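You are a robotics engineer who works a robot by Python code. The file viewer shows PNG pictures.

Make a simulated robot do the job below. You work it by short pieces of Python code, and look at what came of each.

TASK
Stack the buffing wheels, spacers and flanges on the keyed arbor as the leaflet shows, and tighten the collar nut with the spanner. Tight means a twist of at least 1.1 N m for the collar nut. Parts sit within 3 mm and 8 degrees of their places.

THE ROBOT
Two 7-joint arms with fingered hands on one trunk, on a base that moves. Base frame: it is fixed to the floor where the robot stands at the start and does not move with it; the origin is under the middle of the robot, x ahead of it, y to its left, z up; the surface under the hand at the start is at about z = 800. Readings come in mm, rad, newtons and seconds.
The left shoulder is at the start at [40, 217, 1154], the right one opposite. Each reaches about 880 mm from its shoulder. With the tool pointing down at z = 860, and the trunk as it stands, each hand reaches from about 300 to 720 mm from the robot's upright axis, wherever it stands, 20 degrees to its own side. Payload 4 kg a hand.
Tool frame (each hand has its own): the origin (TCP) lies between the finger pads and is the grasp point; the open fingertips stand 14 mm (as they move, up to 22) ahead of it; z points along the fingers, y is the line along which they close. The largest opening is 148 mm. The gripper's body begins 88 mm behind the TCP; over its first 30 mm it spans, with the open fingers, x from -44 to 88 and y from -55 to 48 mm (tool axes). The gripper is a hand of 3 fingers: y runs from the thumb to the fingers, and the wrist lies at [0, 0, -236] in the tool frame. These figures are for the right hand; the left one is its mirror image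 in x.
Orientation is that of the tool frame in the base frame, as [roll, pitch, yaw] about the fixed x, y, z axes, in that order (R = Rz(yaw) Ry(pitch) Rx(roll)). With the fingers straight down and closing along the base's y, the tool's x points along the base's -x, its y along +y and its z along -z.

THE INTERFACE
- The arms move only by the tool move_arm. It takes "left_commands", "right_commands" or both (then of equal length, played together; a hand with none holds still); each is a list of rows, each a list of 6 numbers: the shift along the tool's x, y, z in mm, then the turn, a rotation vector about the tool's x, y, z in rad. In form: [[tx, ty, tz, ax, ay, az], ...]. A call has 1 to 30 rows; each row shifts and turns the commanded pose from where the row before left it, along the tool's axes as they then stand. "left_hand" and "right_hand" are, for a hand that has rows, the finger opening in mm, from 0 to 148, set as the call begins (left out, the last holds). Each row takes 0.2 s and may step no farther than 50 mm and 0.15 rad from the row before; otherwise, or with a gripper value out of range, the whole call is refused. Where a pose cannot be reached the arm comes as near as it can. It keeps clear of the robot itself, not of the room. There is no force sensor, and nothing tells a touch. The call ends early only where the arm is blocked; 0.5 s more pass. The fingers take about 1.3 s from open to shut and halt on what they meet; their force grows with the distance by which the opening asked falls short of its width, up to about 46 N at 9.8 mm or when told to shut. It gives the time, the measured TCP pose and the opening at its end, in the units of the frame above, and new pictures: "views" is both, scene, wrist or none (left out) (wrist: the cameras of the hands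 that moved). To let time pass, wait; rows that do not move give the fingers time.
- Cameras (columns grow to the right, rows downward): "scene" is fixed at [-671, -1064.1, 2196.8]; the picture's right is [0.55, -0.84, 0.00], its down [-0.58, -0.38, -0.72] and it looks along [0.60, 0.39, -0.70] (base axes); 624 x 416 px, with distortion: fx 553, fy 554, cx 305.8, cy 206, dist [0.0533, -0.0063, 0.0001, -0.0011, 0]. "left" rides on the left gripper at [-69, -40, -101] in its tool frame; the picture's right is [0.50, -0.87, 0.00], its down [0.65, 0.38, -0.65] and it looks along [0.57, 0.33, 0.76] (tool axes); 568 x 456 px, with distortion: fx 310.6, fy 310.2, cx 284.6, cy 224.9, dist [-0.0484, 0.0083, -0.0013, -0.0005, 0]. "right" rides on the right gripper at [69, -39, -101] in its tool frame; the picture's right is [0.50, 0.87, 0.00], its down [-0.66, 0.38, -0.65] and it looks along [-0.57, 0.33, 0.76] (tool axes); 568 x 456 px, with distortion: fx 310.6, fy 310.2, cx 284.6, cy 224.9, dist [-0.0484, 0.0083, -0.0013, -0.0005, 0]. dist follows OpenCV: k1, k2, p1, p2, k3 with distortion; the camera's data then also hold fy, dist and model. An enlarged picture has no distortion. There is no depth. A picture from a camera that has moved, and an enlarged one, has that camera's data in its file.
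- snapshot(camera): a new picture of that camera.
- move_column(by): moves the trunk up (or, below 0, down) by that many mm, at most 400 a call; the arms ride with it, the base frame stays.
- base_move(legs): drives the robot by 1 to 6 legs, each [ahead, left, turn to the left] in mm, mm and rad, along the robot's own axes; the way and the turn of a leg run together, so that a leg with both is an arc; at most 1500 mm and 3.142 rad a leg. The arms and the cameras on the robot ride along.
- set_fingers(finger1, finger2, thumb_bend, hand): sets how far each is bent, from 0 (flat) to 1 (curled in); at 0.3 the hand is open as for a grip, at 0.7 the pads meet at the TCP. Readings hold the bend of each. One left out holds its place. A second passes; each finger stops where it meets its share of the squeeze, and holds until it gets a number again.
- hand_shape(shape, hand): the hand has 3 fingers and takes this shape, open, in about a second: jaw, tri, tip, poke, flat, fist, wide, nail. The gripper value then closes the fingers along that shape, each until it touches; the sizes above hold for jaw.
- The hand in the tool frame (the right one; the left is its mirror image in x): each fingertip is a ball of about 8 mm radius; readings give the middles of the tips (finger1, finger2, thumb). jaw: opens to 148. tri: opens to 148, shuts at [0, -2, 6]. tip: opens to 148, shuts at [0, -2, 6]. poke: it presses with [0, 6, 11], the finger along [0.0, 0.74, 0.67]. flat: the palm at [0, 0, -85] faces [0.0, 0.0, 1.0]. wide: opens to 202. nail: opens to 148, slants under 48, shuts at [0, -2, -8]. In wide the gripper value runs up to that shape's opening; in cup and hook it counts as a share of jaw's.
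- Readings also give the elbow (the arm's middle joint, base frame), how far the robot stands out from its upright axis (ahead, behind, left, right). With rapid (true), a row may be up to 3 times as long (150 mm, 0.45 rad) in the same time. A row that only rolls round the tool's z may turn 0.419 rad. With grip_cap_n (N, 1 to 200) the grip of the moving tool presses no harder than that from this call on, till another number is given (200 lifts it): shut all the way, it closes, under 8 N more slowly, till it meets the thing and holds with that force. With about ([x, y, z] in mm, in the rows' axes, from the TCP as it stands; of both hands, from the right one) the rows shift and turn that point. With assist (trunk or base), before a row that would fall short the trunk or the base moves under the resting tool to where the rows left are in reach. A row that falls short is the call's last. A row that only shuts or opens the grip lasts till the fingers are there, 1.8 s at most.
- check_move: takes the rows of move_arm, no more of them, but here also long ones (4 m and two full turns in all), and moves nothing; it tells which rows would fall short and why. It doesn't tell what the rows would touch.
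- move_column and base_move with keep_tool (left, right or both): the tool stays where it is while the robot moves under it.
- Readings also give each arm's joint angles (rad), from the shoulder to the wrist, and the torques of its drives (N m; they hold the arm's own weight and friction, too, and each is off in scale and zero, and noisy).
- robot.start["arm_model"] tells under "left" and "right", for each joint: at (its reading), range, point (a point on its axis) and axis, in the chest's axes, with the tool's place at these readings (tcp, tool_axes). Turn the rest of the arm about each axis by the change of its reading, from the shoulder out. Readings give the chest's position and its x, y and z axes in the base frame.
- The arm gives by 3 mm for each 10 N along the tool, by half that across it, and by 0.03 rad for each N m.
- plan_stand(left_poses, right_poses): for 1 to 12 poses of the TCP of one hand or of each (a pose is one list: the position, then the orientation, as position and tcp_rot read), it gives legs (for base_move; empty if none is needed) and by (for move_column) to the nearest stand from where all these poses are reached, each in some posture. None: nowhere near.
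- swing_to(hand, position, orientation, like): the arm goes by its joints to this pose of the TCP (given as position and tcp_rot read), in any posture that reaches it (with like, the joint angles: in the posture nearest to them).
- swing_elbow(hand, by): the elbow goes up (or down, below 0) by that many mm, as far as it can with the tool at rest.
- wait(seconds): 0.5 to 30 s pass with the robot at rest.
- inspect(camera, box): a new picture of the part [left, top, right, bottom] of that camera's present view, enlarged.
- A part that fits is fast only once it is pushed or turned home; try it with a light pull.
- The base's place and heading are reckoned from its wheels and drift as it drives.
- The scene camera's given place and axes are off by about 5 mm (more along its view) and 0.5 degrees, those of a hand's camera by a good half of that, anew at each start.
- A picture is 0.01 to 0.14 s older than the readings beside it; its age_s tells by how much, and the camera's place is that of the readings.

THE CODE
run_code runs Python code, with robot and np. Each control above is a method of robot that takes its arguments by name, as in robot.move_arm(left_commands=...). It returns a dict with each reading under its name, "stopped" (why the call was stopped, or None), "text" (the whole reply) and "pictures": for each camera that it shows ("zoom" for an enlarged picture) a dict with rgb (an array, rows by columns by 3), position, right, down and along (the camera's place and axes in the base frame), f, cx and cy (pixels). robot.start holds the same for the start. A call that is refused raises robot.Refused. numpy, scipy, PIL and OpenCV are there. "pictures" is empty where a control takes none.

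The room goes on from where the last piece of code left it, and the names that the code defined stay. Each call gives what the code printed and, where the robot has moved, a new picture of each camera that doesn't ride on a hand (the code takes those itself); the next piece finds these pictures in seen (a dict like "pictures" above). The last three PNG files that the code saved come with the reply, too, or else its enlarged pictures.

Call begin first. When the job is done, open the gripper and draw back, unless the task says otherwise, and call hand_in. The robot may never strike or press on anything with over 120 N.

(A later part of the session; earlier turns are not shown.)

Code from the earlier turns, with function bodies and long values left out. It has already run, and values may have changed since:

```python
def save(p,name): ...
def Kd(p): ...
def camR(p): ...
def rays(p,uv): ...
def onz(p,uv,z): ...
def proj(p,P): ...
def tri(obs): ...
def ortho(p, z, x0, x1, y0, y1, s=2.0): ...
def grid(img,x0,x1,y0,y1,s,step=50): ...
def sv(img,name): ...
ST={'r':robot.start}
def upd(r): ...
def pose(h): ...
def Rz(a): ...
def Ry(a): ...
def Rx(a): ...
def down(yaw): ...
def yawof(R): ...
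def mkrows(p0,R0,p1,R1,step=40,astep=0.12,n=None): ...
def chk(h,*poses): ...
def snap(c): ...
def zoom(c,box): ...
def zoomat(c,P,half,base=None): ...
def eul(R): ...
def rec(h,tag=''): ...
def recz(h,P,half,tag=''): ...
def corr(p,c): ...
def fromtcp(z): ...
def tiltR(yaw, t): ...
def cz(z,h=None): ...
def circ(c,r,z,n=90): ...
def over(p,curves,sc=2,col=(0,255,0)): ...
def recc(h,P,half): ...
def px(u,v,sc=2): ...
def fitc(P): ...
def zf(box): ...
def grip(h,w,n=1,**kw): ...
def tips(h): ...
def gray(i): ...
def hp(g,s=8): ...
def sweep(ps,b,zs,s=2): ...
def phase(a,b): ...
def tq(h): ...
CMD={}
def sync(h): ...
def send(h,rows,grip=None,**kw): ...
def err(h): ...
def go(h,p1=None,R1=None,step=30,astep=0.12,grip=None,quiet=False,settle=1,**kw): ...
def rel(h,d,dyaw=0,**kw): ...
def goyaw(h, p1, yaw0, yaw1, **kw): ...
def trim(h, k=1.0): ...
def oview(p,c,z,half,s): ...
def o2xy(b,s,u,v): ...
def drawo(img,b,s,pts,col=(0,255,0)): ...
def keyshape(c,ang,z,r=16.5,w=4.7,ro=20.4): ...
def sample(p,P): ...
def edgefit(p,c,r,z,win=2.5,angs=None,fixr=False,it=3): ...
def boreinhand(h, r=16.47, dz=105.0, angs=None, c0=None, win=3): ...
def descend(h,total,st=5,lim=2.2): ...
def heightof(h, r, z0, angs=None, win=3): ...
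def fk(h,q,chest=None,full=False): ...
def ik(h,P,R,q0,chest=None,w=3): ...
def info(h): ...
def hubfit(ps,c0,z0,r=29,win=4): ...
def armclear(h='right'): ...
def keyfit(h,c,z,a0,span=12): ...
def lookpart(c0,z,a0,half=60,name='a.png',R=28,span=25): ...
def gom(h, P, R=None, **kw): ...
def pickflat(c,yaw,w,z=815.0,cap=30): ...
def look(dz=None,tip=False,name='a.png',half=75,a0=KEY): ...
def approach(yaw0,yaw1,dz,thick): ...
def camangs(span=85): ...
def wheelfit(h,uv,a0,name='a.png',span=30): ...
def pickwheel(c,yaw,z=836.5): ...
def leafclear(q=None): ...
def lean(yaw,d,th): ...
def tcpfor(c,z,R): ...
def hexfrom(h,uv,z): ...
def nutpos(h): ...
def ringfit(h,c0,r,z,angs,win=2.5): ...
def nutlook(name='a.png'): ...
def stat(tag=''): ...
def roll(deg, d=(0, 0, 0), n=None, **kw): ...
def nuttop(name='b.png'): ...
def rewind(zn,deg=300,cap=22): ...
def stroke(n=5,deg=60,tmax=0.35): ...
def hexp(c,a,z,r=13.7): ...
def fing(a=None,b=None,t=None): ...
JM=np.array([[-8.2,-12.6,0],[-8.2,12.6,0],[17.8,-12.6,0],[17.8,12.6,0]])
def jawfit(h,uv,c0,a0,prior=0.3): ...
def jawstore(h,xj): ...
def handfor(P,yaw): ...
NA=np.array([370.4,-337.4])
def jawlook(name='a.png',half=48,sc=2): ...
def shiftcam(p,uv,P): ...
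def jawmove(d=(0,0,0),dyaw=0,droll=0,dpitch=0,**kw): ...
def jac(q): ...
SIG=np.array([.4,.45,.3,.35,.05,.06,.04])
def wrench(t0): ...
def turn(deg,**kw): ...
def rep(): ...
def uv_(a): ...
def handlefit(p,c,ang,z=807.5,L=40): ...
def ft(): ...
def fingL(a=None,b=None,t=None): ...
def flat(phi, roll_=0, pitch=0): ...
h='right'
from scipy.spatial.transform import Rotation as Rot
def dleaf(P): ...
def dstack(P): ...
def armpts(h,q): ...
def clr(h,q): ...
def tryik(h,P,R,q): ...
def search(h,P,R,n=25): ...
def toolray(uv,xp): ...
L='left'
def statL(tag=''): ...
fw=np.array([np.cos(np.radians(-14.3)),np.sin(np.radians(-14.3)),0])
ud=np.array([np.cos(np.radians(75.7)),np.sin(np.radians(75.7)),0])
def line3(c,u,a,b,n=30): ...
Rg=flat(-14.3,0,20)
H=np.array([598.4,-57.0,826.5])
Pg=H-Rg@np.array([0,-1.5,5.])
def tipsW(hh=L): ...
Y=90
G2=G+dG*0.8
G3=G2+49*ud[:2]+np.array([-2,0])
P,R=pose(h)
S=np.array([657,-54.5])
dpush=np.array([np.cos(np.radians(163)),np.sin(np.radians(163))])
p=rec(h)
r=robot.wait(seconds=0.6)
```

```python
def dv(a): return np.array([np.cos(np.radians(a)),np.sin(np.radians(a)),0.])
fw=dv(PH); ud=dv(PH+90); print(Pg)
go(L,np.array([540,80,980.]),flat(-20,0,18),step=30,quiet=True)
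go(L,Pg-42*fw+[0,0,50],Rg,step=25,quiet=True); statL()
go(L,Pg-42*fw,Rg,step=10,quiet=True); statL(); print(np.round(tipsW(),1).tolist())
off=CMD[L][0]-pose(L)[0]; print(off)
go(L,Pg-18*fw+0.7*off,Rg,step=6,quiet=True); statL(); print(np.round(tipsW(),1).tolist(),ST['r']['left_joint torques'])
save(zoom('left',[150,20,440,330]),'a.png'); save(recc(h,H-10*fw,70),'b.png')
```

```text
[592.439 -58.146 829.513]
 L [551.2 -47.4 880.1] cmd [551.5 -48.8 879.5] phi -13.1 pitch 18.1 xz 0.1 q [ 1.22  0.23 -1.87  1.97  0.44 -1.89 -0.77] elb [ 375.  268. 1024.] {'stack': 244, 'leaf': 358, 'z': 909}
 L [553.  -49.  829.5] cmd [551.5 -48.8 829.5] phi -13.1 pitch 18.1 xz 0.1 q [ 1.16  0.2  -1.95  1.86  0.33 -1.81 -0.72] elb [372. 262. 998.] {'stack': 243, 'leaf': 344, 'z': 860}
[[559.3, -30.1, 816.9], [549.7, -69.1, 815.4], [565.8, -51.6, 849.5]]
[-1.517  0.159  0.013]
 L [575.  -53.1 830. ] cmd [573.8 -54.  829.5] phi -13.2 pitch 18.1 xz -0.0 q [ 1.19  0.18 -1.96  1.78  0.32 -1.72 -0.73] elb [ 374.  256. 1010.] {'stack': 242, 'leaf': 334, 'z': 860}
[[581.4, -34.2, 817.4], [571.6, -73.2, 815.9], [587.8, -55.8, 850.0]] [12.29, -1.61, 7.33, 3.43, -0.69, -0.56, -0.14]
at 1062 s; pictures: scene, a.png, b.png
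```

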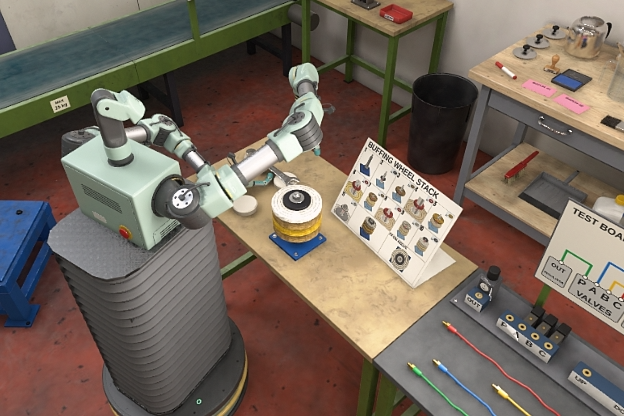

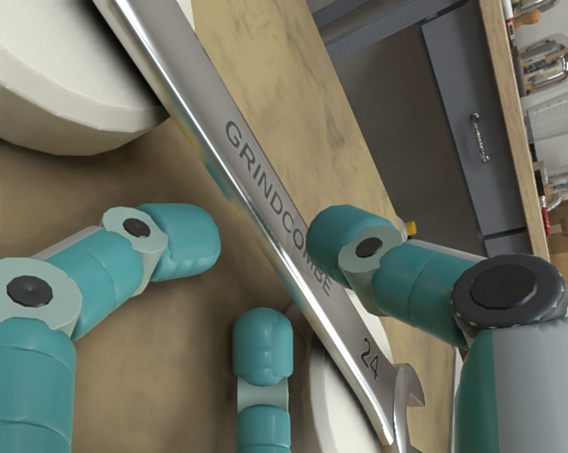

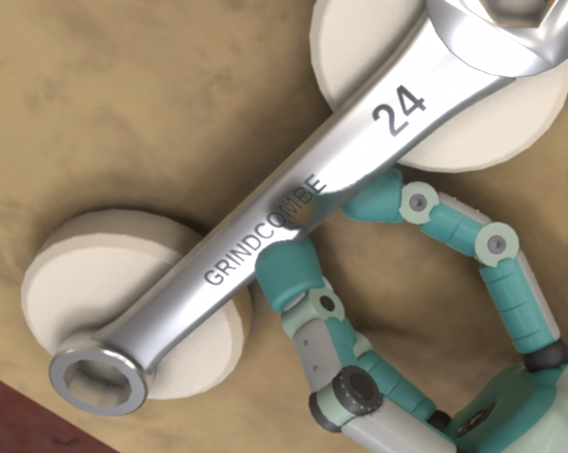

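```python
go(L,Pg+0.7*off,Rg,step=5,quiet=True); statL(); print(np.round(tipsW(),1).tolist(),ST['r']['left_joint torques'])
A=zoom('left',[150,20,440,330])
grip(L,0,grip_cap_n=46); r=robot.wait(seconds=0.6); upd(r); statL(); print(np.round(tips(L),1).tolist(),ST['r']['left_joint torques'])
B=zoom('left',[150,20,440,330])
go(L,Pg+[0,0,24],Rg,step=4,quiet=True); statL(); print(np.round(tips(L),1).tolist(),ST['r']['left_joint torques'])
C=zoom('left',[150,20,440,330])
sv(np.hstack([A['rgb'],B['rgb'],C['rgb']]),'a.png'); save(recc(h,H+[0,0,24],140),'b.png'); save(snap('left'),'c.png')
```

```text
L [592.  -59.  830.6] cmd [591.4 -58.  829.5] phi -13.1 pitch 18.1 xz 0.0 q [ 1.23  0.16 -1.98  1.72  0.32 -1.65 -0.73] elb [ 382.  248. 1020.] {'stack': 242, 'leaf': 328, 'z': 860}
[[598.4, -40.0, 818.0], [588.6, -79.1, 816.5], [604.8, -61.7, 850.6]] [12.34, -0.92, 6.27, 2.57, -0.68, -0.58, -0.09]
 L [592.5 -59.4 831. ] cmd [591.4 -58.  829.5] phi -13.1 pitch 17.9 xz -0.1 q [ 1.23  0.16 -1.98  1.72  0.32 -1.66 -0.73] elb [ 380.  245. 1020.] {'stack': 242, 'leaf': 328, 'z': 861}
w 8.5 bend [0.71, 0.71, 0.66] r [ 6.22   6.162 11.9  ] z [3.9 5.1 4. ]
[[-5.0, 3.7, 3.9], [4.1, 4.6, 5.1], [-0.1, -11.9, 4.0]] [12.01, -0.96, 6.41, 3.41, -0.69, -0.76, -0.04]
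 L [593.5 -58.5 855. ] cmd [592.4 -58.1 853.5] phi -13.2 pitch 18.2 xz 0.0 q [ 1.26  0.18 -1.94  1.78  0.38 -1.69 -0.76] elb [ 386.  253. 1033.] {'stack': 242, 'leaf': 333, 'z': 884}
w 8.5 bend [0.71, 0.71, 0.66] r [ 6.22   6.162 11.9  ] z [3.9 5.1 4. ]
[[-5.0, 3.7, 3.9], [4.1, 4.6, 5.1], [-0.1, -11.9, 4.0]] [13.34, -0.27, 7.81, 3.34, -1.18, -1.33, -0.06]
at 1067 s; pictures: scene, a.png, b.png, c.png
```

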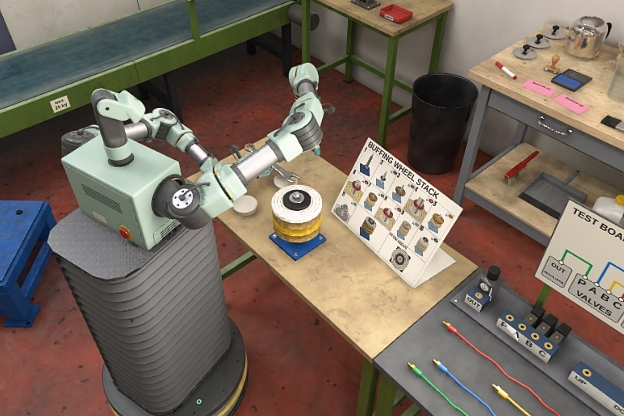

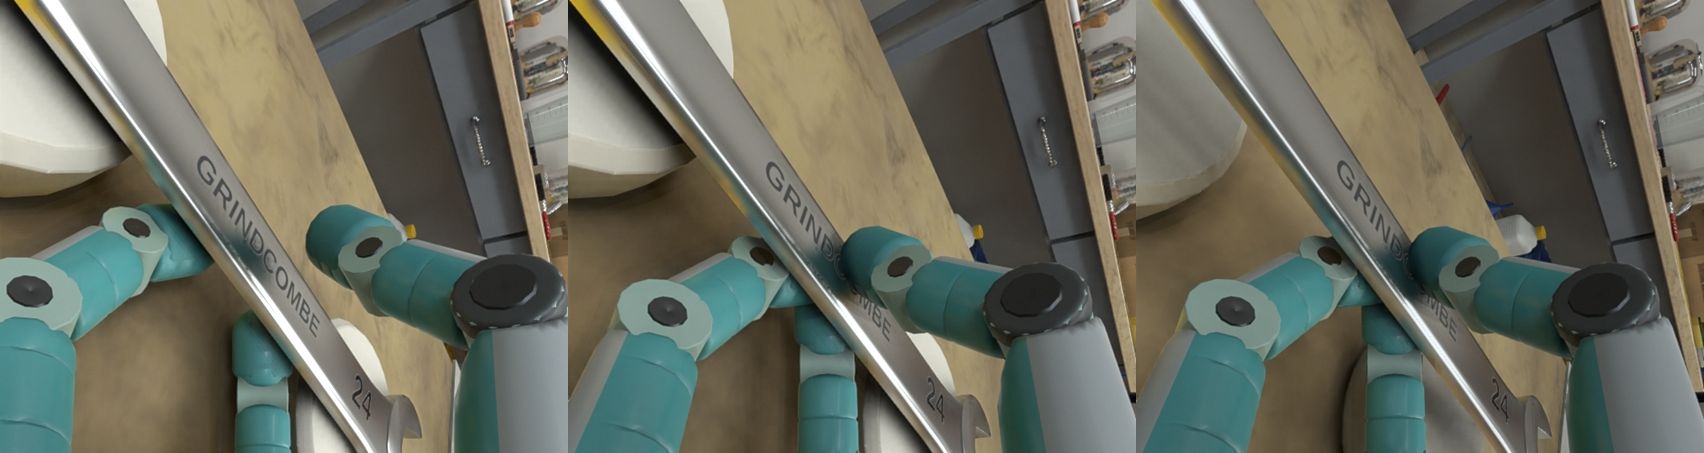

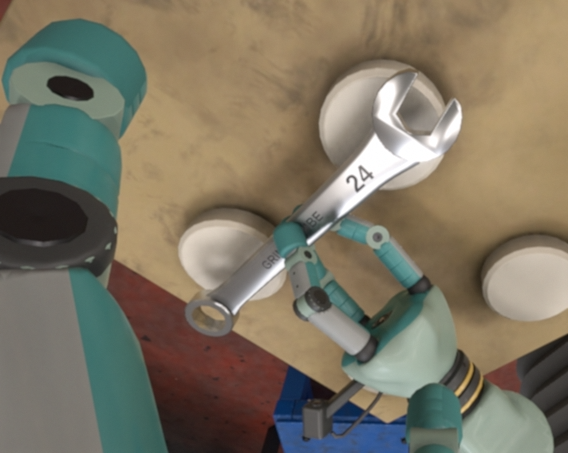

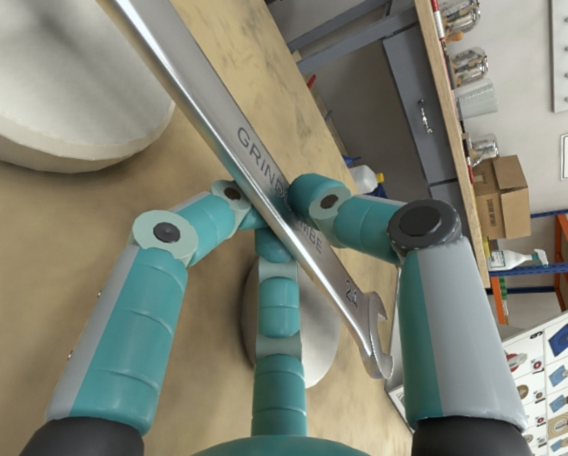

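```python
A=zoom('left',[90,20,420,420])
r=robot.wait(seconds=25); upd(r)
for k in range(2):
    go(L,Pg+[0,0,60],Rg,step=36,quiet=True,settle=0); go(L,Pg+[0,0,28],Rg,step=36,quiet=True,settle=0)
    go(L,Pg+[0,0,28]-35*fw,Rg,step=36,quiet=True,settle=0); go(L,Pg+[0,0,28],Rg,step=36,quiet=True,settle=0)
go(L,Pg+[0,0,24],Rg,step=4,quiet=True); statL()
B=zoom('left',[90,20,420,420]); print(np.round(tips(L),1).tolist(),ST['r']['left_joint torques'])
sv(np.hstack([A['rgb'],B['rgb'],(A['rgb']//2+B['rgb']//2)]),'a.png')
print(JM if 'JM' in globals() else None)
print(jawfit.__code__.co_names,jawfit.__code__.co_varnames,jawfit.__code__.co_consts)
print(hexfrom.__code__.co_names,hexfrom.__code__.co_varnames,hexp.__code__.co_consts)
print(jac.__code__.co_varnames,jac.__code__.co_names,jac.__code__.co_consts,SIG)
```

```text
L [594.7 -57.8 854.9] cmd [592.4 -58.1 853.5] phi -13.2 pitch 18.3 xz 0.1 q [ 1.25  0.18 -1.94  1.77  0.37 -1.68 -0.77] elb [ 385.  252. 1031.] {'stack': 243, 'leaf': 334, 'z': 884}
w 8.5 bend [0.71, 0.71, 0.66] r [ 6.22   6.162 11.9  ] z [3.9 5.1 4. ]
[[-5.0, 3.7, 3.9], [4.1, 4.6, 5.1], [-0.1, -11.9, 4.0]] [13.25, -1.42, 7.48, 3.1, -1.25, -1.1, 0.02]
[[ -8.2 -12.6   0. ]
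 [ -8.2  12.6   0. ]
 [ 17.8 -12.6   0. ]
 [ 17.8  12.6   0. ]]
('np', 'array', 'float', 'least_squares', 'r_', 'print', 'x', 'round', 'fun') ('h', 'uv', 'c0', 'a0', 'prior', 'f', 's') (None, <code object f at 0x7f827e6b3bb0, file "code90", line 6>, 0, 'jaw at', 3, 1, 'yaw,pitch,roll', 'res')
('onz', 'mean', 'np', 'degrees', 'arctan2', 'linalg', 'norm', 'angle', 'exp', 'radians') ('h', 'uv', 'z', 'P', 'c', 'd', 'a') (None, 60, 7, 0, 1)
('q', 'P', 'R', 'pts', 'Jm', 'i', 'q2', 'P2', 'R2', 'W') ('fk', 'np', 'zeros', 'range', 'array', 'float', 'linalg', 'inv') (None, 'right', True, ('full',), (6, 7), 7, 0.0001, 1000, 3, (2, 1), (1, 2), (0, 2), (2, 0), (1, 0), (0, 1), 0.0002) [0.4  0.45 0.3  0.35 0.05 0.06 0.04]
at 1099 s; pictures: scene, a.png
```

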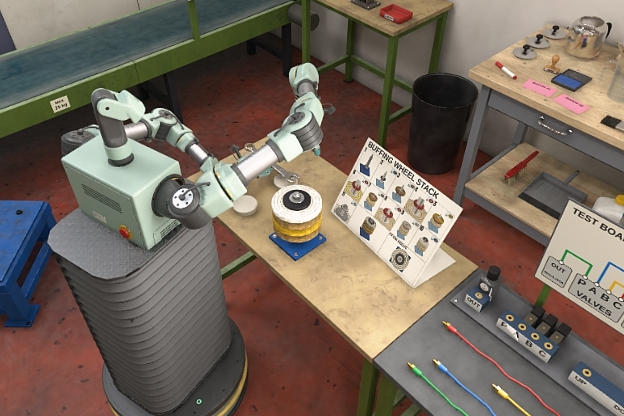

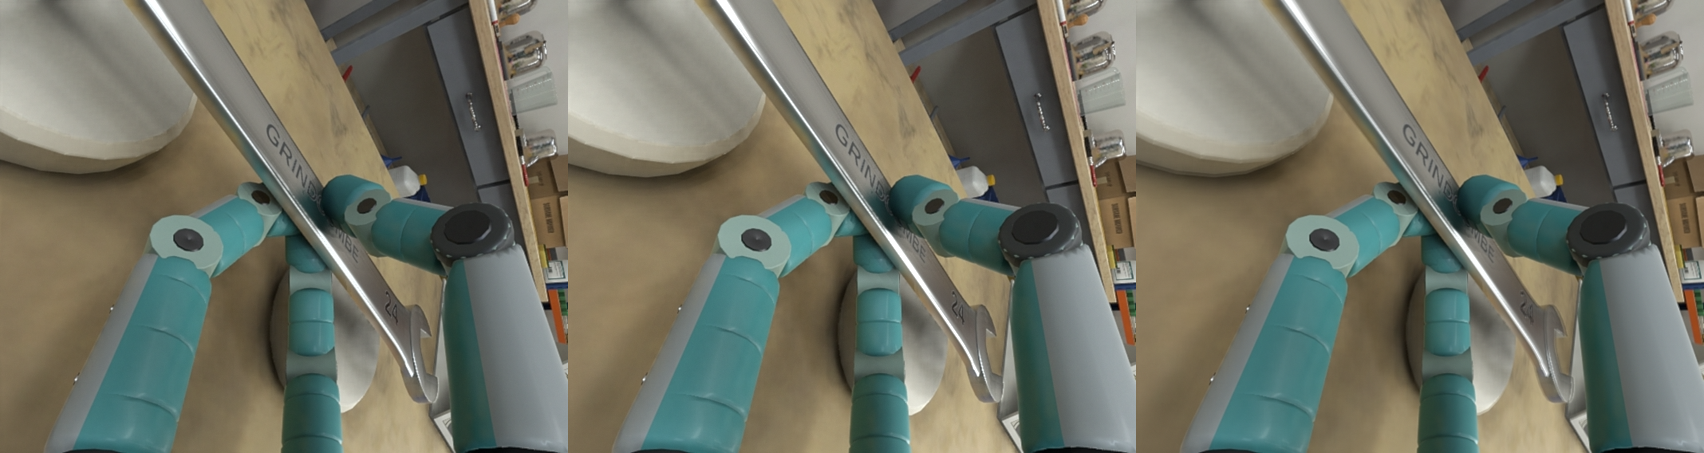

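```python
J0=np.array([575,-183,859.])
go(h,np.array([545,-235,980.]),down(90),step=25,quiet=True); stat()
Z1=recc(h,J0,38); save(Z1,'a.png'); F1=rec(h); PL1=pose(L)
go(h,np.array([600,-130,980.]),down(180),step=25,quiet=True); stat(); print(clr(h,np.array(ST['r']['right_joint angles'])))
Z2=recc(h,J0,38); save(Z2,'b.png'); F2=rec(h); PL2=pose(L)
print(Z1['position'],Z2['position'],PL1[0],PL2[0])
save(F2,'c.png')
```

```text
yaw 90.0 cmd [ 545. -235.  980.] z 978.7 e [ 0.9 -0.7 -1.3] [-0.1  0.1  0.2] [18.21 -2.55  6.15 -1.74  0.02 -0.08  0.05] q7 0.305 w 147.8
 yaw 180.0 cmd [ 600. -130.  980.] z 979.2 e [ 0.8 -0.3 -0.8] [ 0.   0.1 -0.1] [20.78 -1.06  5.07 -1.95 -0.05 -0.14  0.  ] q7 -1.286 w 147.8
{'stack': 225, 'leaf': 282, 'z': 1071}
[ 584.652 -301.269 1081.559] [ 666.772  -91.042 1080.569] [594.6 -57.7 854.9] [593.7 -57.6 854. ]
at 1104 s; pictures: scene, a.png, b.png, c.png
```

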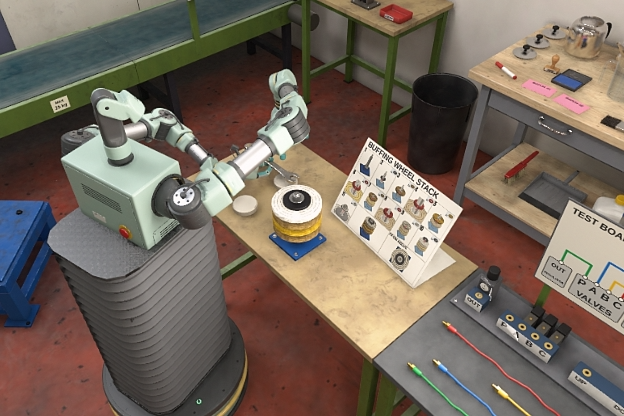

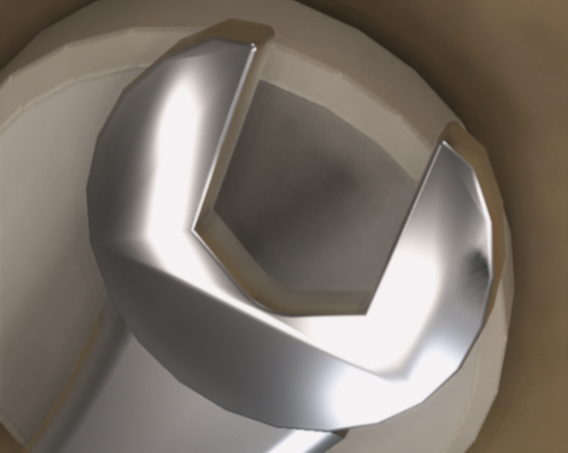

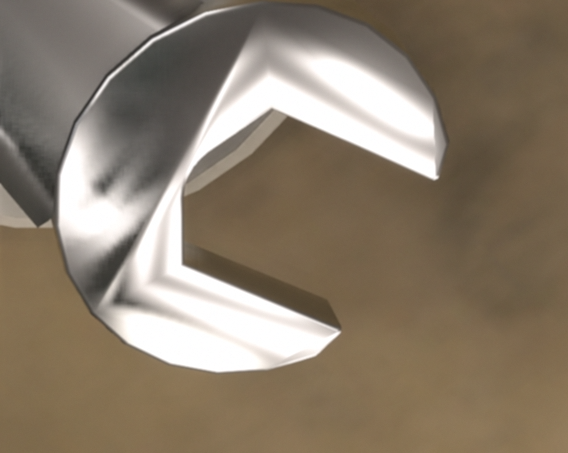

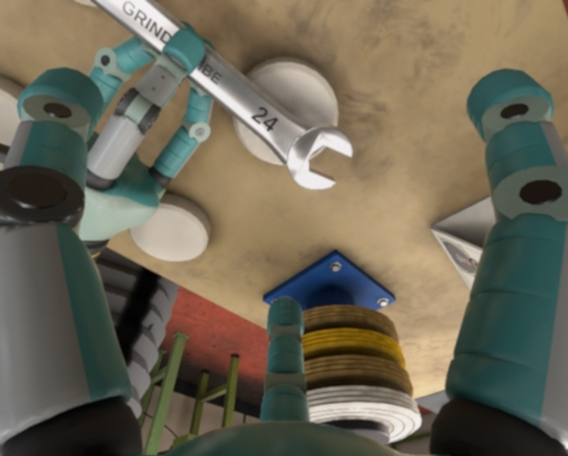

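```python
u1=[(366,314),(193,230),(442,143),(253,47)]; u2=[(182,264),(273,108),(339,329),(437,178)]
Q=[]
for a,b in zip(u1,u2):
    X,res=tri([(Z1,a),(Z2,b)]); Q.append(X); print(np.round(X,1),np.round(res,2))
Q=np.array(Q)
def kabsch(A,B):
    a=A.mean(0);b=B.mean(0);U,S,Vt=np.linalg.svd((B-b).T@(A-a));D=np.diag([1,1,np.sign(np.linalg.det(U@Vt))]);R=U@D@Vt;return b-R@a,R
cj,Rj=kabsch(JM,Q); print(np.round(cj,1),np.round(Rot.from_matrix(Rj).as_euler('ZYX',degrees=True),1),np.round(JM@Rj.T+cj-Q,2).tolist())
Pm=(PL1[0]+PL2[0])/2; Rm=PL1[1]
JP=Rm.T@(cj-Pm); JR=Rm.T@Rj; print('jaw in tool',np.round(JP,1))
# nut angle
zn=recc(h,np.array([370.4,-337.4,1005.]),30); save(zn,'a.png')
print(ST['r']['left_joint angles'])
sv(over(zn,[hexp(np.array(NA),77,1009.5)],2),'b.png')
```

```text
[ 560.7 -174.9  859.9] [0.77 0.77]
[ 585.3 -173.2  857.3] [0.81 0.81]
[ 562.1 -201.1  857.7] [0.8 0.8]
[ 587.6 -199.3  855.2] [0.72 0.72]
[ 573.6 -182.4  857.9] [-86.2   4.6  -5.9] [[-0.14, -0.21, -0.05], [0.24, -0.07, 0.02], [0.18, 0.13, 0.04], [-0.28, 0.15, -0.01]]
jaw in tool [126.1  -5.8   7. ]
[1.255, 0.176, -1.939, 1.772, 0.372, -1.681, -0.768]
at 1104 s; pictures: a.png, b.png
```

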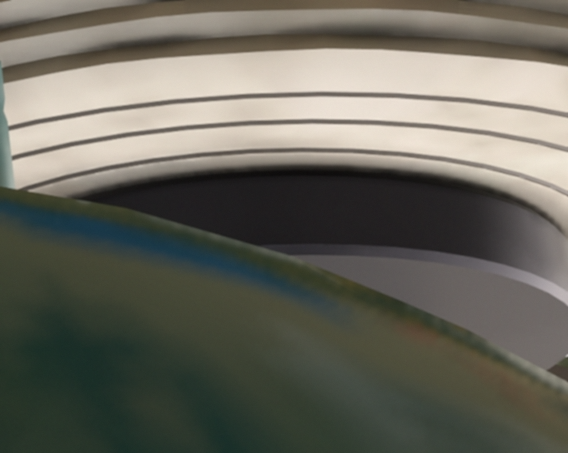

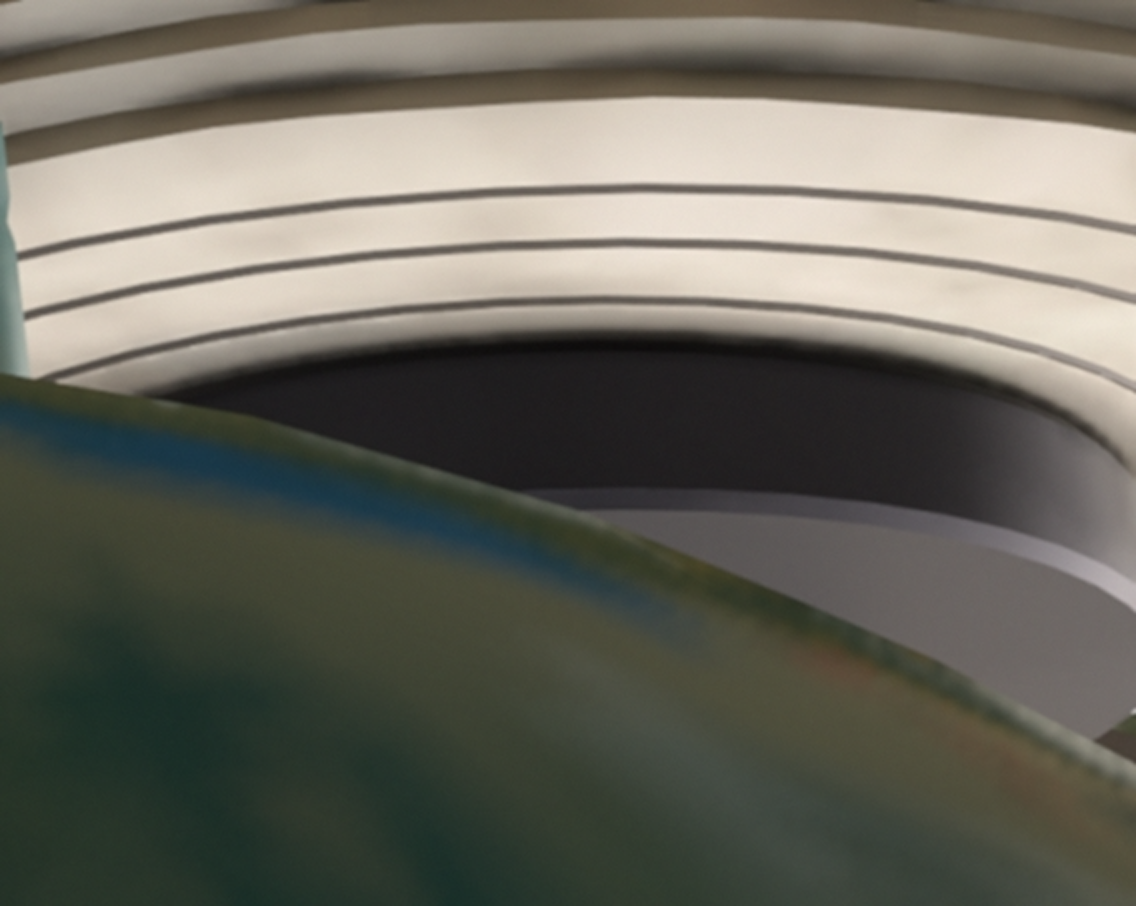

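```python
JR=Rm.T@Rot.from_euler('ZYX',[-86.2,3.3,-5.9],degrees=True).as_matrix()
def handL(P,yaw,pitch=0,roll=0):
    Rw=Rot.from_euler('ZYX',[yaw,pitch,roll],degrees=True).as_matrix(); R=Rw@JR.T; return np.array(P,float)-R@JP,R
def jawL():
    P,R=pose(L); return P+R@JP, Rot.from_matrix(R@JR).as_euler('ZYX',degrees=True)
go(h,np.array([500,-250,1120.]),down(110),step=30,quiet=True)
go(h,np.array([365,-360,1120.]),down(40),step=30,quiet=True); stat()
zn=recc(h,np.array([370.4,-337.4,1005.]),32); save(zn,'a.png'); ZN0=zn; save(rec(h),'c.png')
sv(over(zn,[hexp(np.array(NA),77,1009.5)],2),'b.png')
N3=np.array([370.4,-337.4,1007.5])
seq=[handL((560,-200,1040),-90),handL(N3-70*dv(-103)+[0,0,25],-103),handL(N3-35*dv(-103),-103),handL(N3,-103),handL(N3,-115),handL(N3,-125)]
q=np.array(ST['r']['left_joint angles'])
for P,R in seq: q=tryik(L,P,R,q)
c=chk(L,*seq)
```

```text
yaw 40.0 cmd [ 365. -360. 1120.] z 1119.0 e [-1.2 -1.8 -1. ] [0.3 0.  0.2] [ 9.82 -9.12  5.17 -2.37 -0.1   0.01 -0.03] q7 0.901 w 147.8
l [ 590.  -77. 1032.] [ 1.48  0.22 -1.73  2.    0.58 -1.76 -0.89] 0.0 elb [ 401.  267. 1120.] {'stack': 243, 'leaf': 367, 'z': 1050}
l [ 443. -156. 1025.] [ 1.41  0.01 -1.76  2.26  0.7  -2.14 -0.73] 0.0 elb [ 400.  192. 1091.] {'stack': 153, 'leaf': 375, 'z': 1042}
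l [ 435. -190. 1000.] [ 1.35 -0.08 -1.8   2.15  0.65 -2.13 -0.72] 0.0 elb [ 392.  157. 1072.] {'stack': 114, 'leaf': 346, 'z': 1017}
l [ 427. -225. 1000.] [ 1.34 -0.18 -1.79  2.06  0.67 -2.13 -0.73] 0.0 elb [ 384.  124. 1069.] {'stack': 81, 'leaf': 330, 'z': 1017}
l [ 449. -239. 1000.] [ 1.39 -0.05 -1.79  2.03  0.41 -1.62 -1.  ] 0.0 elb [ 397.  168. 1085.] {'stack': 82, 'leaf': 308, 'z': 1017}
l [ 465. -254. 1000.] [ 1.41  0.02 -1.78  1.94  0.26 -1.2  -1.17] 0.0 elb [ 401.  194. 1093.] {'stack': 82, 'leaf': 288, 'z': 1017}
every row is in reach
left fingertips at the last pose, as now bent (base frame): [[470.0, -253.0, 994.0], [463.0, -260.0, 994.0], [468.0, -259.0, 1010.0]]
at 1109 s; pictures: scene, a.png, c.png, b.png
```

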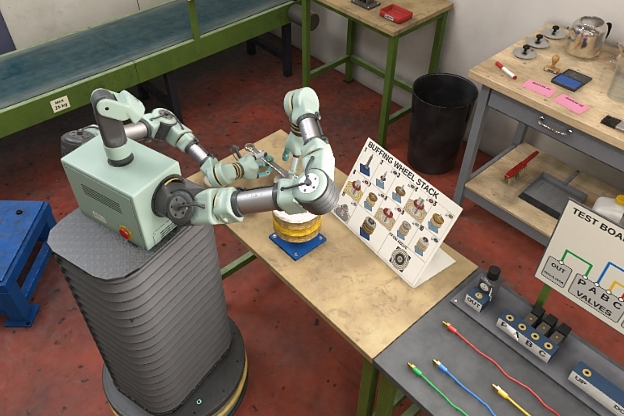

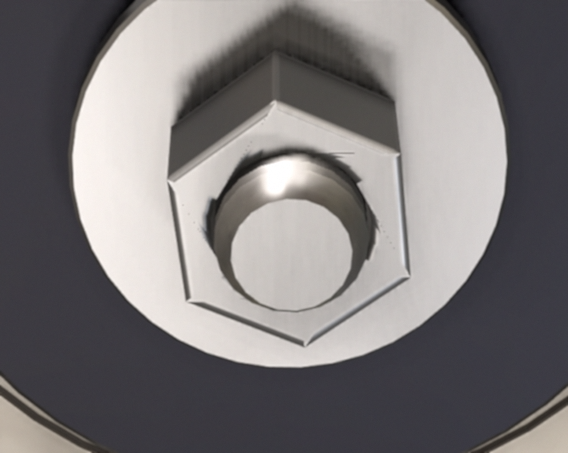

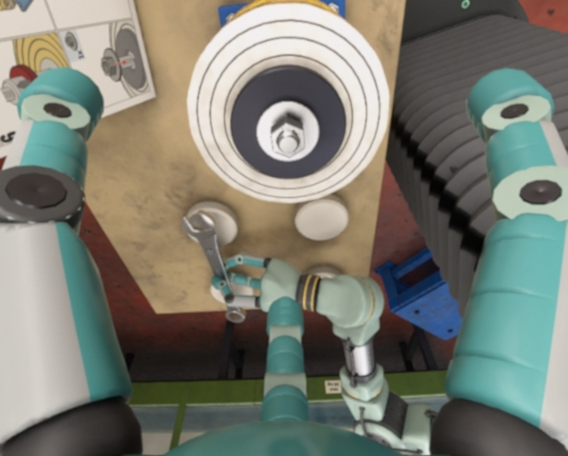

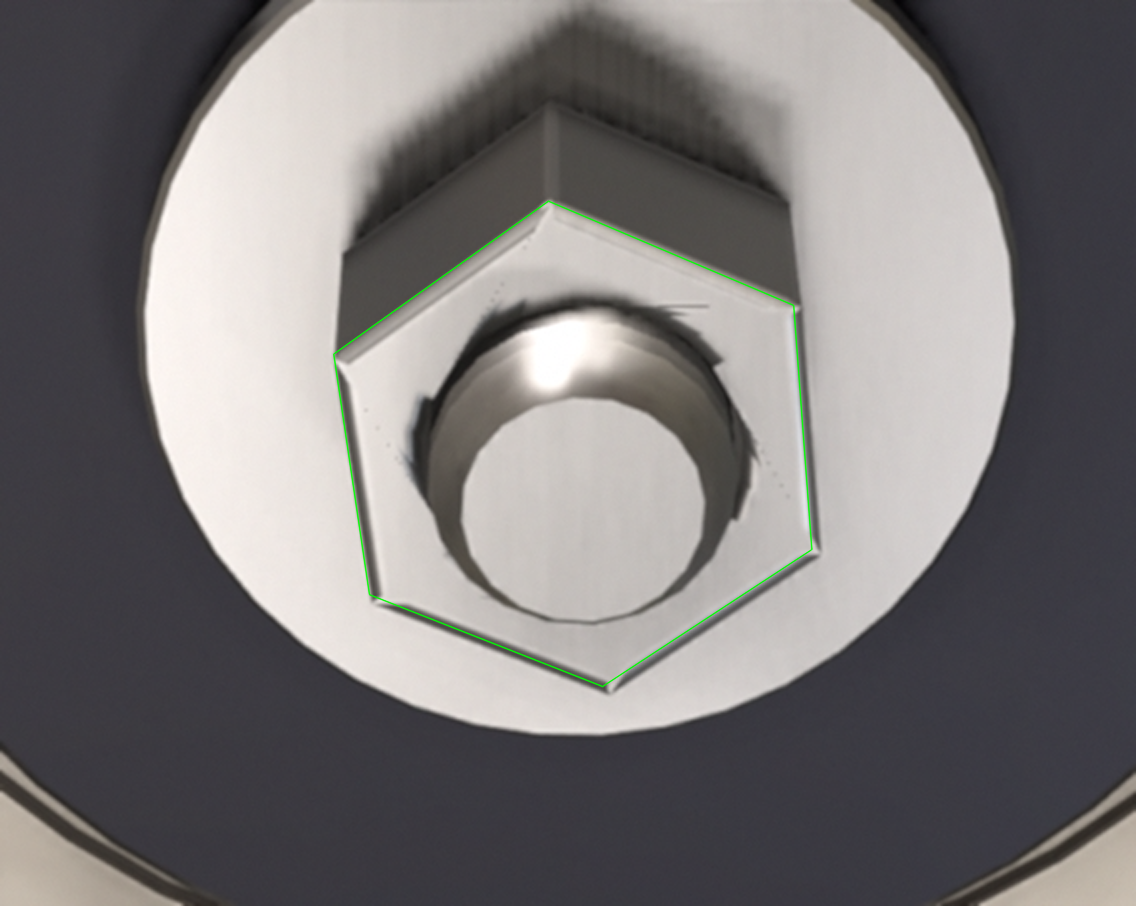

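```python
P0,R0=pose(L)
go(L,CMD[L][0]+[0,0,60],Rg,step=20,quiet=True,settle=0)
go(L,*handL((560,-195,1040),-90),step=25,astep=0.06,quiet=True); statL(); print(np.round(tips(L),1).tolist())
go(L,*handL(N3-70*dv(-103)+[0,0,25],-103),step=22,astep=0.06,quiet=True); statL()
go(L,*handL(N3-42*dv(-103)+[0,0,3],-103),step=8,quiet=True); statL(); print(jawL(),np.round(tips(L),1).tolist())
ZJ=recc(h,N3-22*dv(-103),48); save(ZJ,'a.png'); save(snap('left'),'b.png'); save(rec(h),'c.png')
```

```text
L [ 590.1  -73.8 1031.5] cmd [ 589.7  -72.3 1032.5] phi -17.8 pitch 11.7 xz 1.5 q [ 1.52  0.23 -1.76  2.02  0.6  -1.77 -0.85] elb [ 397.  271. 1129.] {'stack': 247, 'leaf': 373, 'z': 1051}
w 8.4 bend [0.71, 0.71, 0.66] r [ 6.22   6.162 11.9  ] z [3.9 5.1 4. ]
[[-5.0, 3.7, 3.9], [4.1, 4.6, 5.1], [-0.1, -11.9, 4.0]]
 L [ 441.5 -156.  1025.8] cmd [ 442.7 -156.3 1025. ] phi -30.7 pitch 11.8 xz 1.4 q [ 1.37  0.02 -1.71  2.29  0.71 -2.17 -0.78] elb [ 396.  196. 1077.] {'stack': 157, 'leaf': 381, 'z': 1046}
 L [ 438.3 -183.4 1003. ] cmd [ 436.4 -183.6 1003. ] phi -30.7 pitch 11.8 xz 1.3 q [ 1.34 -0.05 -1.77  2.19  0.65 -2.15 -0.75] elb [ 394.  168. 1065.] {'stack': 125, 'leaf': 356, 'z': 1023}
w 8.4 bend [0.71, 0.71, 0.66] r [ 6.22   6.162 11.307] z [3.9 5.1 4.1]
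(array([ 381.524, -296.139, 1010.17 ]), array([-103.134,    0.188,   -0.081])) [[-5.0, 3.7, 3.9], [4.1, 4.6, 5.1], [0.4, -11.3, 4.1]]
at 1115 s; pictures: scene, a.png, b.png, c.png
```

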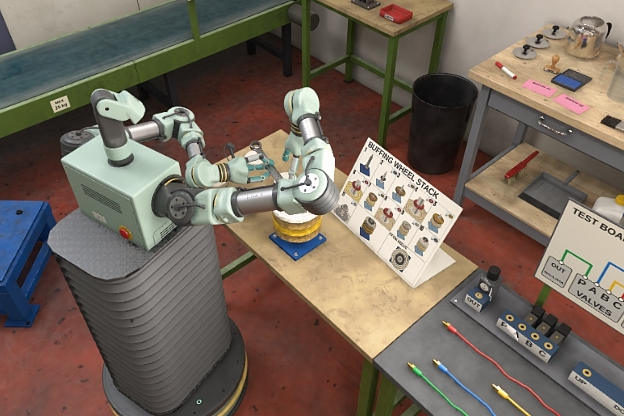

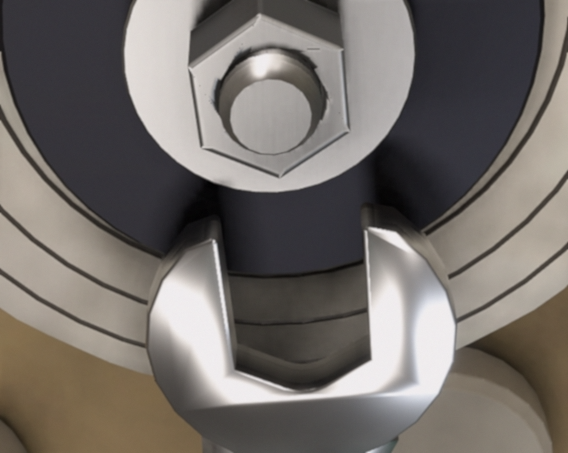

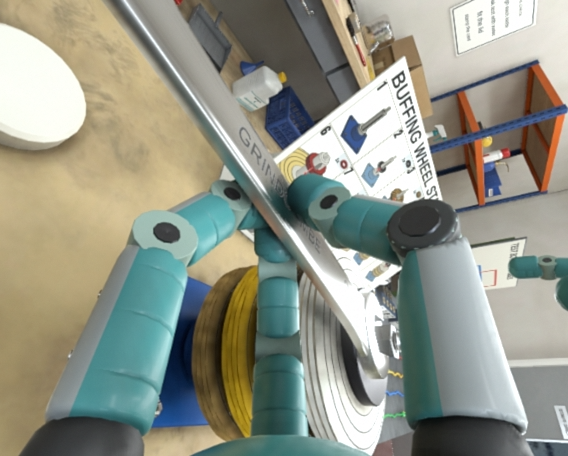

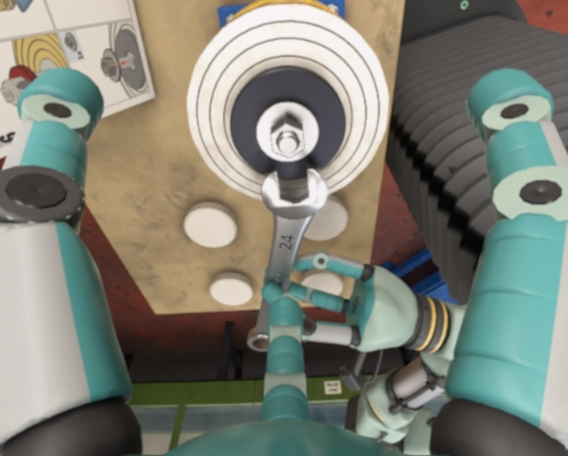

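```python
def jawmeas(Z,uv,z=None):
    c,e=jawL(); z=c[2] if z is None else z
    Q=np.array([onz(Z,u,z) for u in uv]); cj,Rj=kabsch(JM,Q)
    yaw=np.degrees(np.arctan2(Rj[1,0],Rj[0,0]))
    print('meas',np.round(cj,1),'yaw %.1f'%yaw,'w',np.round([np.linalg.norm(Q[0]-Q[1]),np.linalg.norm(Q[2]-Q[3]),np.linalg.norm(Q[0]-Q[2]),np.linalg.norm(Q[1]-Q[3])],2),'model',np.round(c,1),np.round(e,1))
    return cj,yaw
cj,yj=jawmeas(ZJ,[(372,359),(235,370),(366,229),(213,240)])
Qn=np.array([onz(ZJ,u,1009.5) for u in [(260,14),(344,51),(349,132),(280,177),(202,148),(189,68)]]); print(np.round(Qn.mean(0),2), np.round(np.degrees(np.arctan2(*(Qn-Qn.mean(0))[:,1::-1].T))%60,1))
zl=zoom('left',[335,295,415,400]); save(zl,'a.png')
def jawcurves():
    P,R=pose(L); c=P+R@JP; Rw=R@JR
    return [c+(JM[[2,0,1,3]]+[0,0,dz])@Rw.T for dz in (0,-10)]
sv(over(zl,jawcurves()+[hexp(np.array(NA),77,1009.5),circ(np.array(NA),24,995.5)],2),'b.png')
```

```text
meas [ 379.7 -295.8 1010.2] yaw -103.5 w [24.49 25.48 26.63 27.05] model [ 381.5 -296.1 1010.2] [-103.1    0.2   -0.1]
[ 370.83 -336.99 1009.5 ] [17.8 16.6 17.1 17.7 17.9 18. ]
at 1115 s; pictures: a.png, b.png
```

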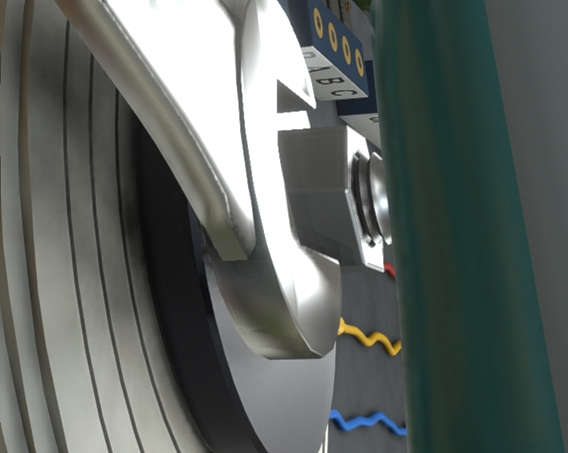

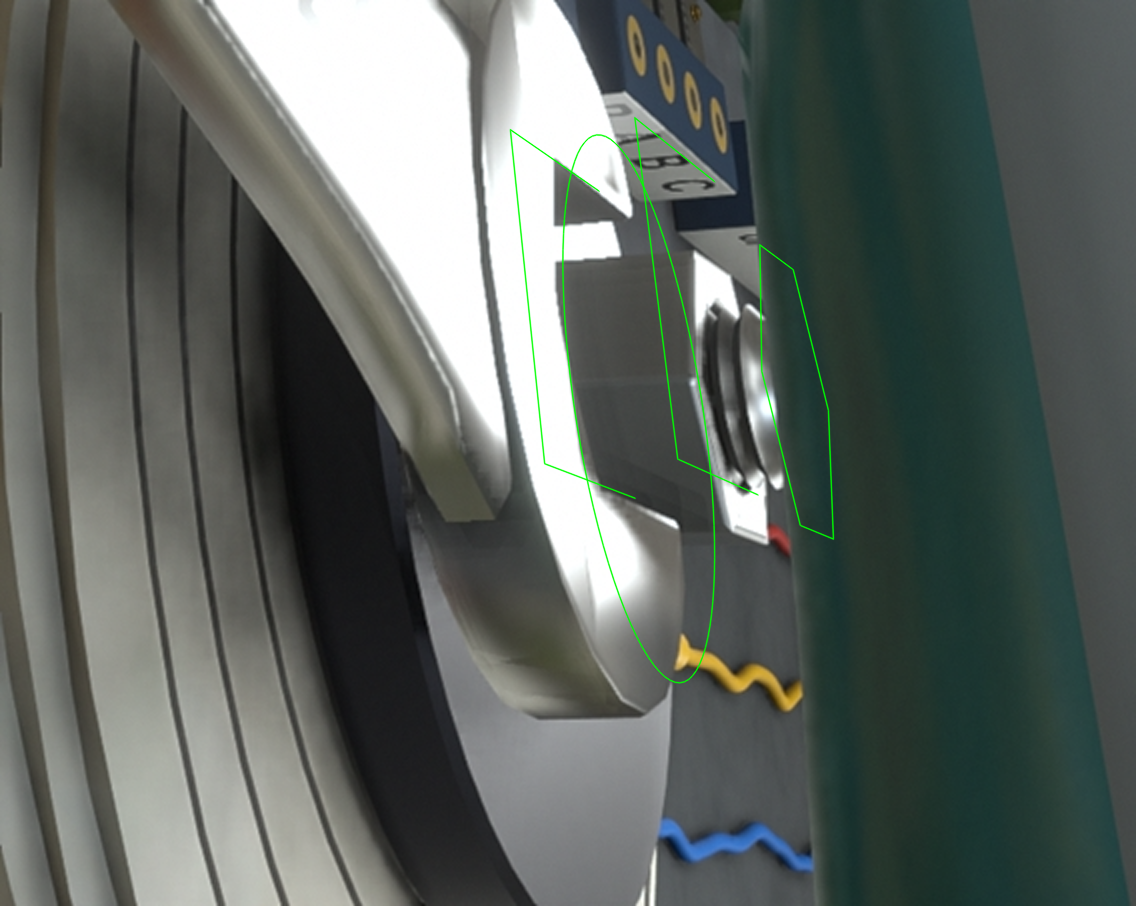

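```python
P,R=pose(L); JP=R.T@(np.array([379.9,-295.2,1009.3])-P); JR=R.T@Rot.from_euler('ZYX',[-103.5,0.2,0],degrees=True).as_matrix()
N3=np.array([370.8,-337.0,1007.6]); YJ=-102.6
OFF=np.zeros(3)
def jawgo(P,yaw,step=5,it=1,**kw):
    global OFF
    Ph,Rh=handL(P,yaw); go(L,Ph+OFF,Rh,step=step,quiet=True,**kw)
    for i in range(it):
        c,e=jawL(); d=np.array(P)-c
        if np.linalg.norm(d)<0.7: break
        OFF=OFF+0.7*d; go(L,Ph+OFF,Rh,step=step,quiet=True,**kw)
    c,e=jawL(); print('jaw',np.round(c,1),np.round(e,1),'off',np.round(OFF,1),'tq',ST['r']['left_joint torques'])
jawgo(N3-28*dv(YJ),YJ,it=2)
ZJ=recc(h,N3-14*dv(-103),36); save(ZJ,'a.png'); save(zoom('left',[335,295,415,400]),'b.png')
```

```text
jaw [ 376.3 -309.2 1008.3] [-103.     0.2   -0.1] off [ 0.1 -0.7  1.2] tq [11.08, -2.03, 7.99, 3.15, -1.32, -1.19, 0.04]
at 1118 s; pictures: scene, a.png, b.png
```

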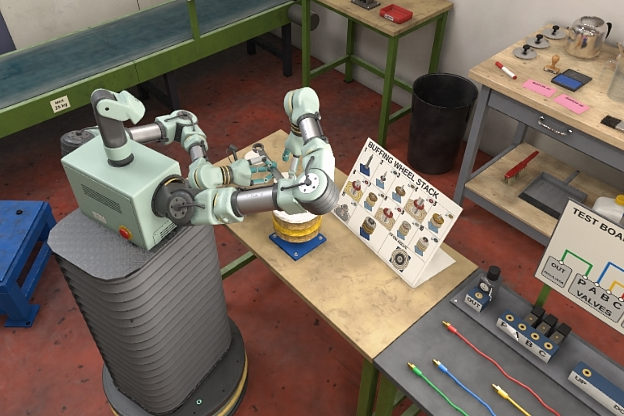

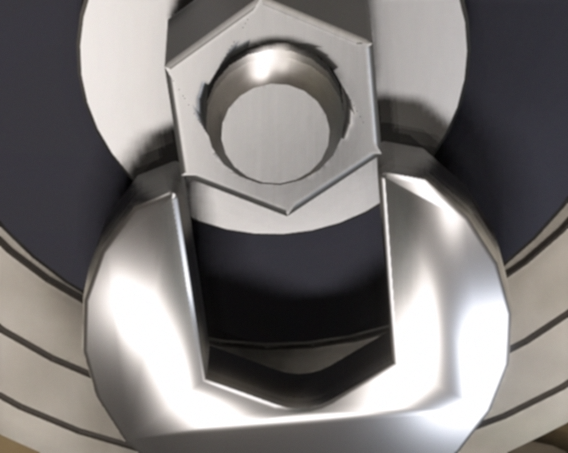

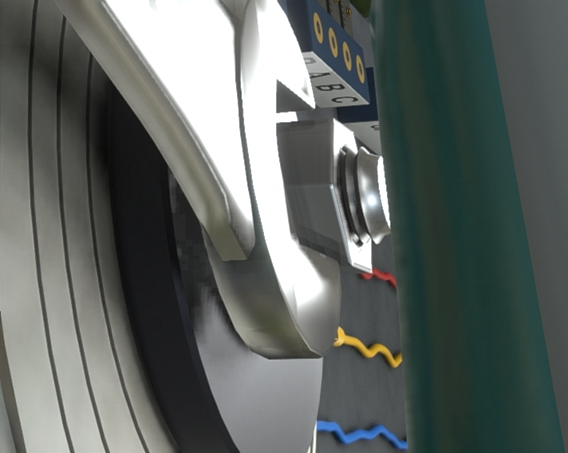

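```python
N3=N3+np.array([-0.6,0.15,0])
for d in [22,14,6]:
    jawgo(N3-d*dv(YJ),YJ,step=3,it=0)
    c,e=jawL()
    if np.linalg.norm(c-(N3-d*dv(YJ)))>3.5: print('stuck?'); break
ZJ=recc(h,N3-8*dv(-103),36); save(ZJ,'a.png'); save(zoom('left',[335,295,415,400]),'b.png')
```

```text
jaw [ 376.4 -312.9 1009.1] [-102.8    0.2   -0.2] off [ 0.1 -0.7  1.2] tq [10.46, -5.79, 7.91, 4.13, -1.26, -0.43, -0.02]
jaw [ 381.4 -315.2 1008.6] [-102.2    0.2    0.2] off [ 0.1 -0.7  1.2] tq [9.91, -15.03, 7.95, 7.81, -1.46, 2.62, -0.15]
stuck?
at 1119 s; pictures: scene, a.png, b.png
```

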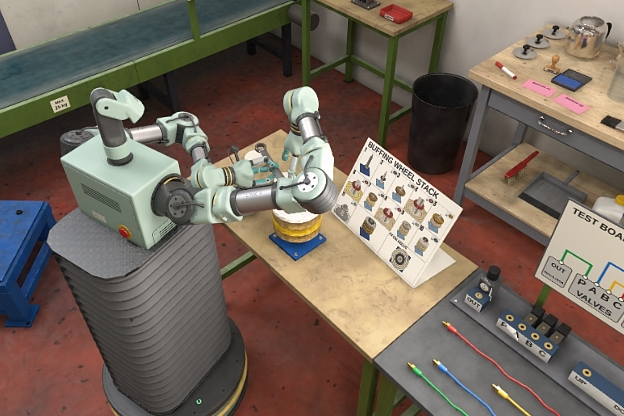

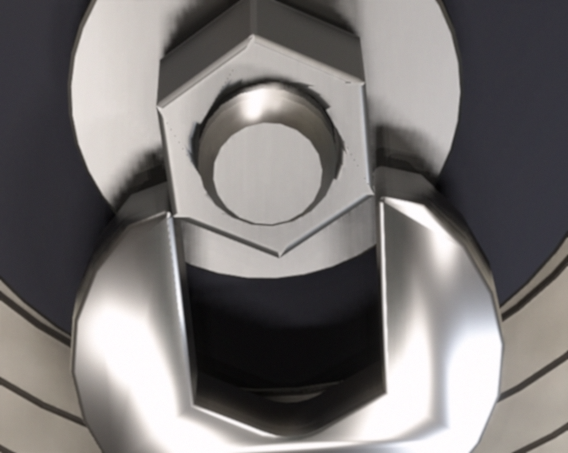

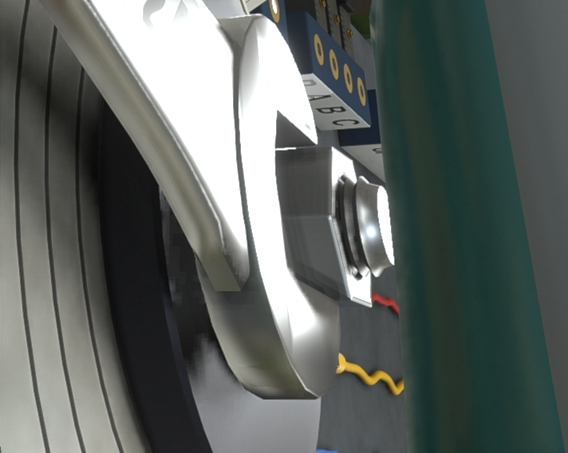

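```python
jawgo(N3-28*dv(YJ),YJ,step=5,it=0); print(np.round(tips(L),1).tolist())
ZJ=recc(h,N3-12*dv(-103),30); save(ZJ,'a.png'); save(zoom('left',[335,295,415,400]),'b.png')
```

```text
jaw [ 375.  -307.8 1008.6] [-103.1    0.3   -0. ] off [ 0.1 -0.7  1.2] tq [11.39, -1.72, 7.69, 3.71, -1.36, -1.12, -0.02]
w 8.7 bend [0.71, 0.71, 0.66] r [ 7.106  5.235 10.6  ] z [3.8 4.6 2.4]
[[-5.5, 4.5, 3.8], [3.8, 3.6, 4.6], [-0.1, -10.6, 2.4]]
at 1121 s; pictures: scene, a.png, b.png
```

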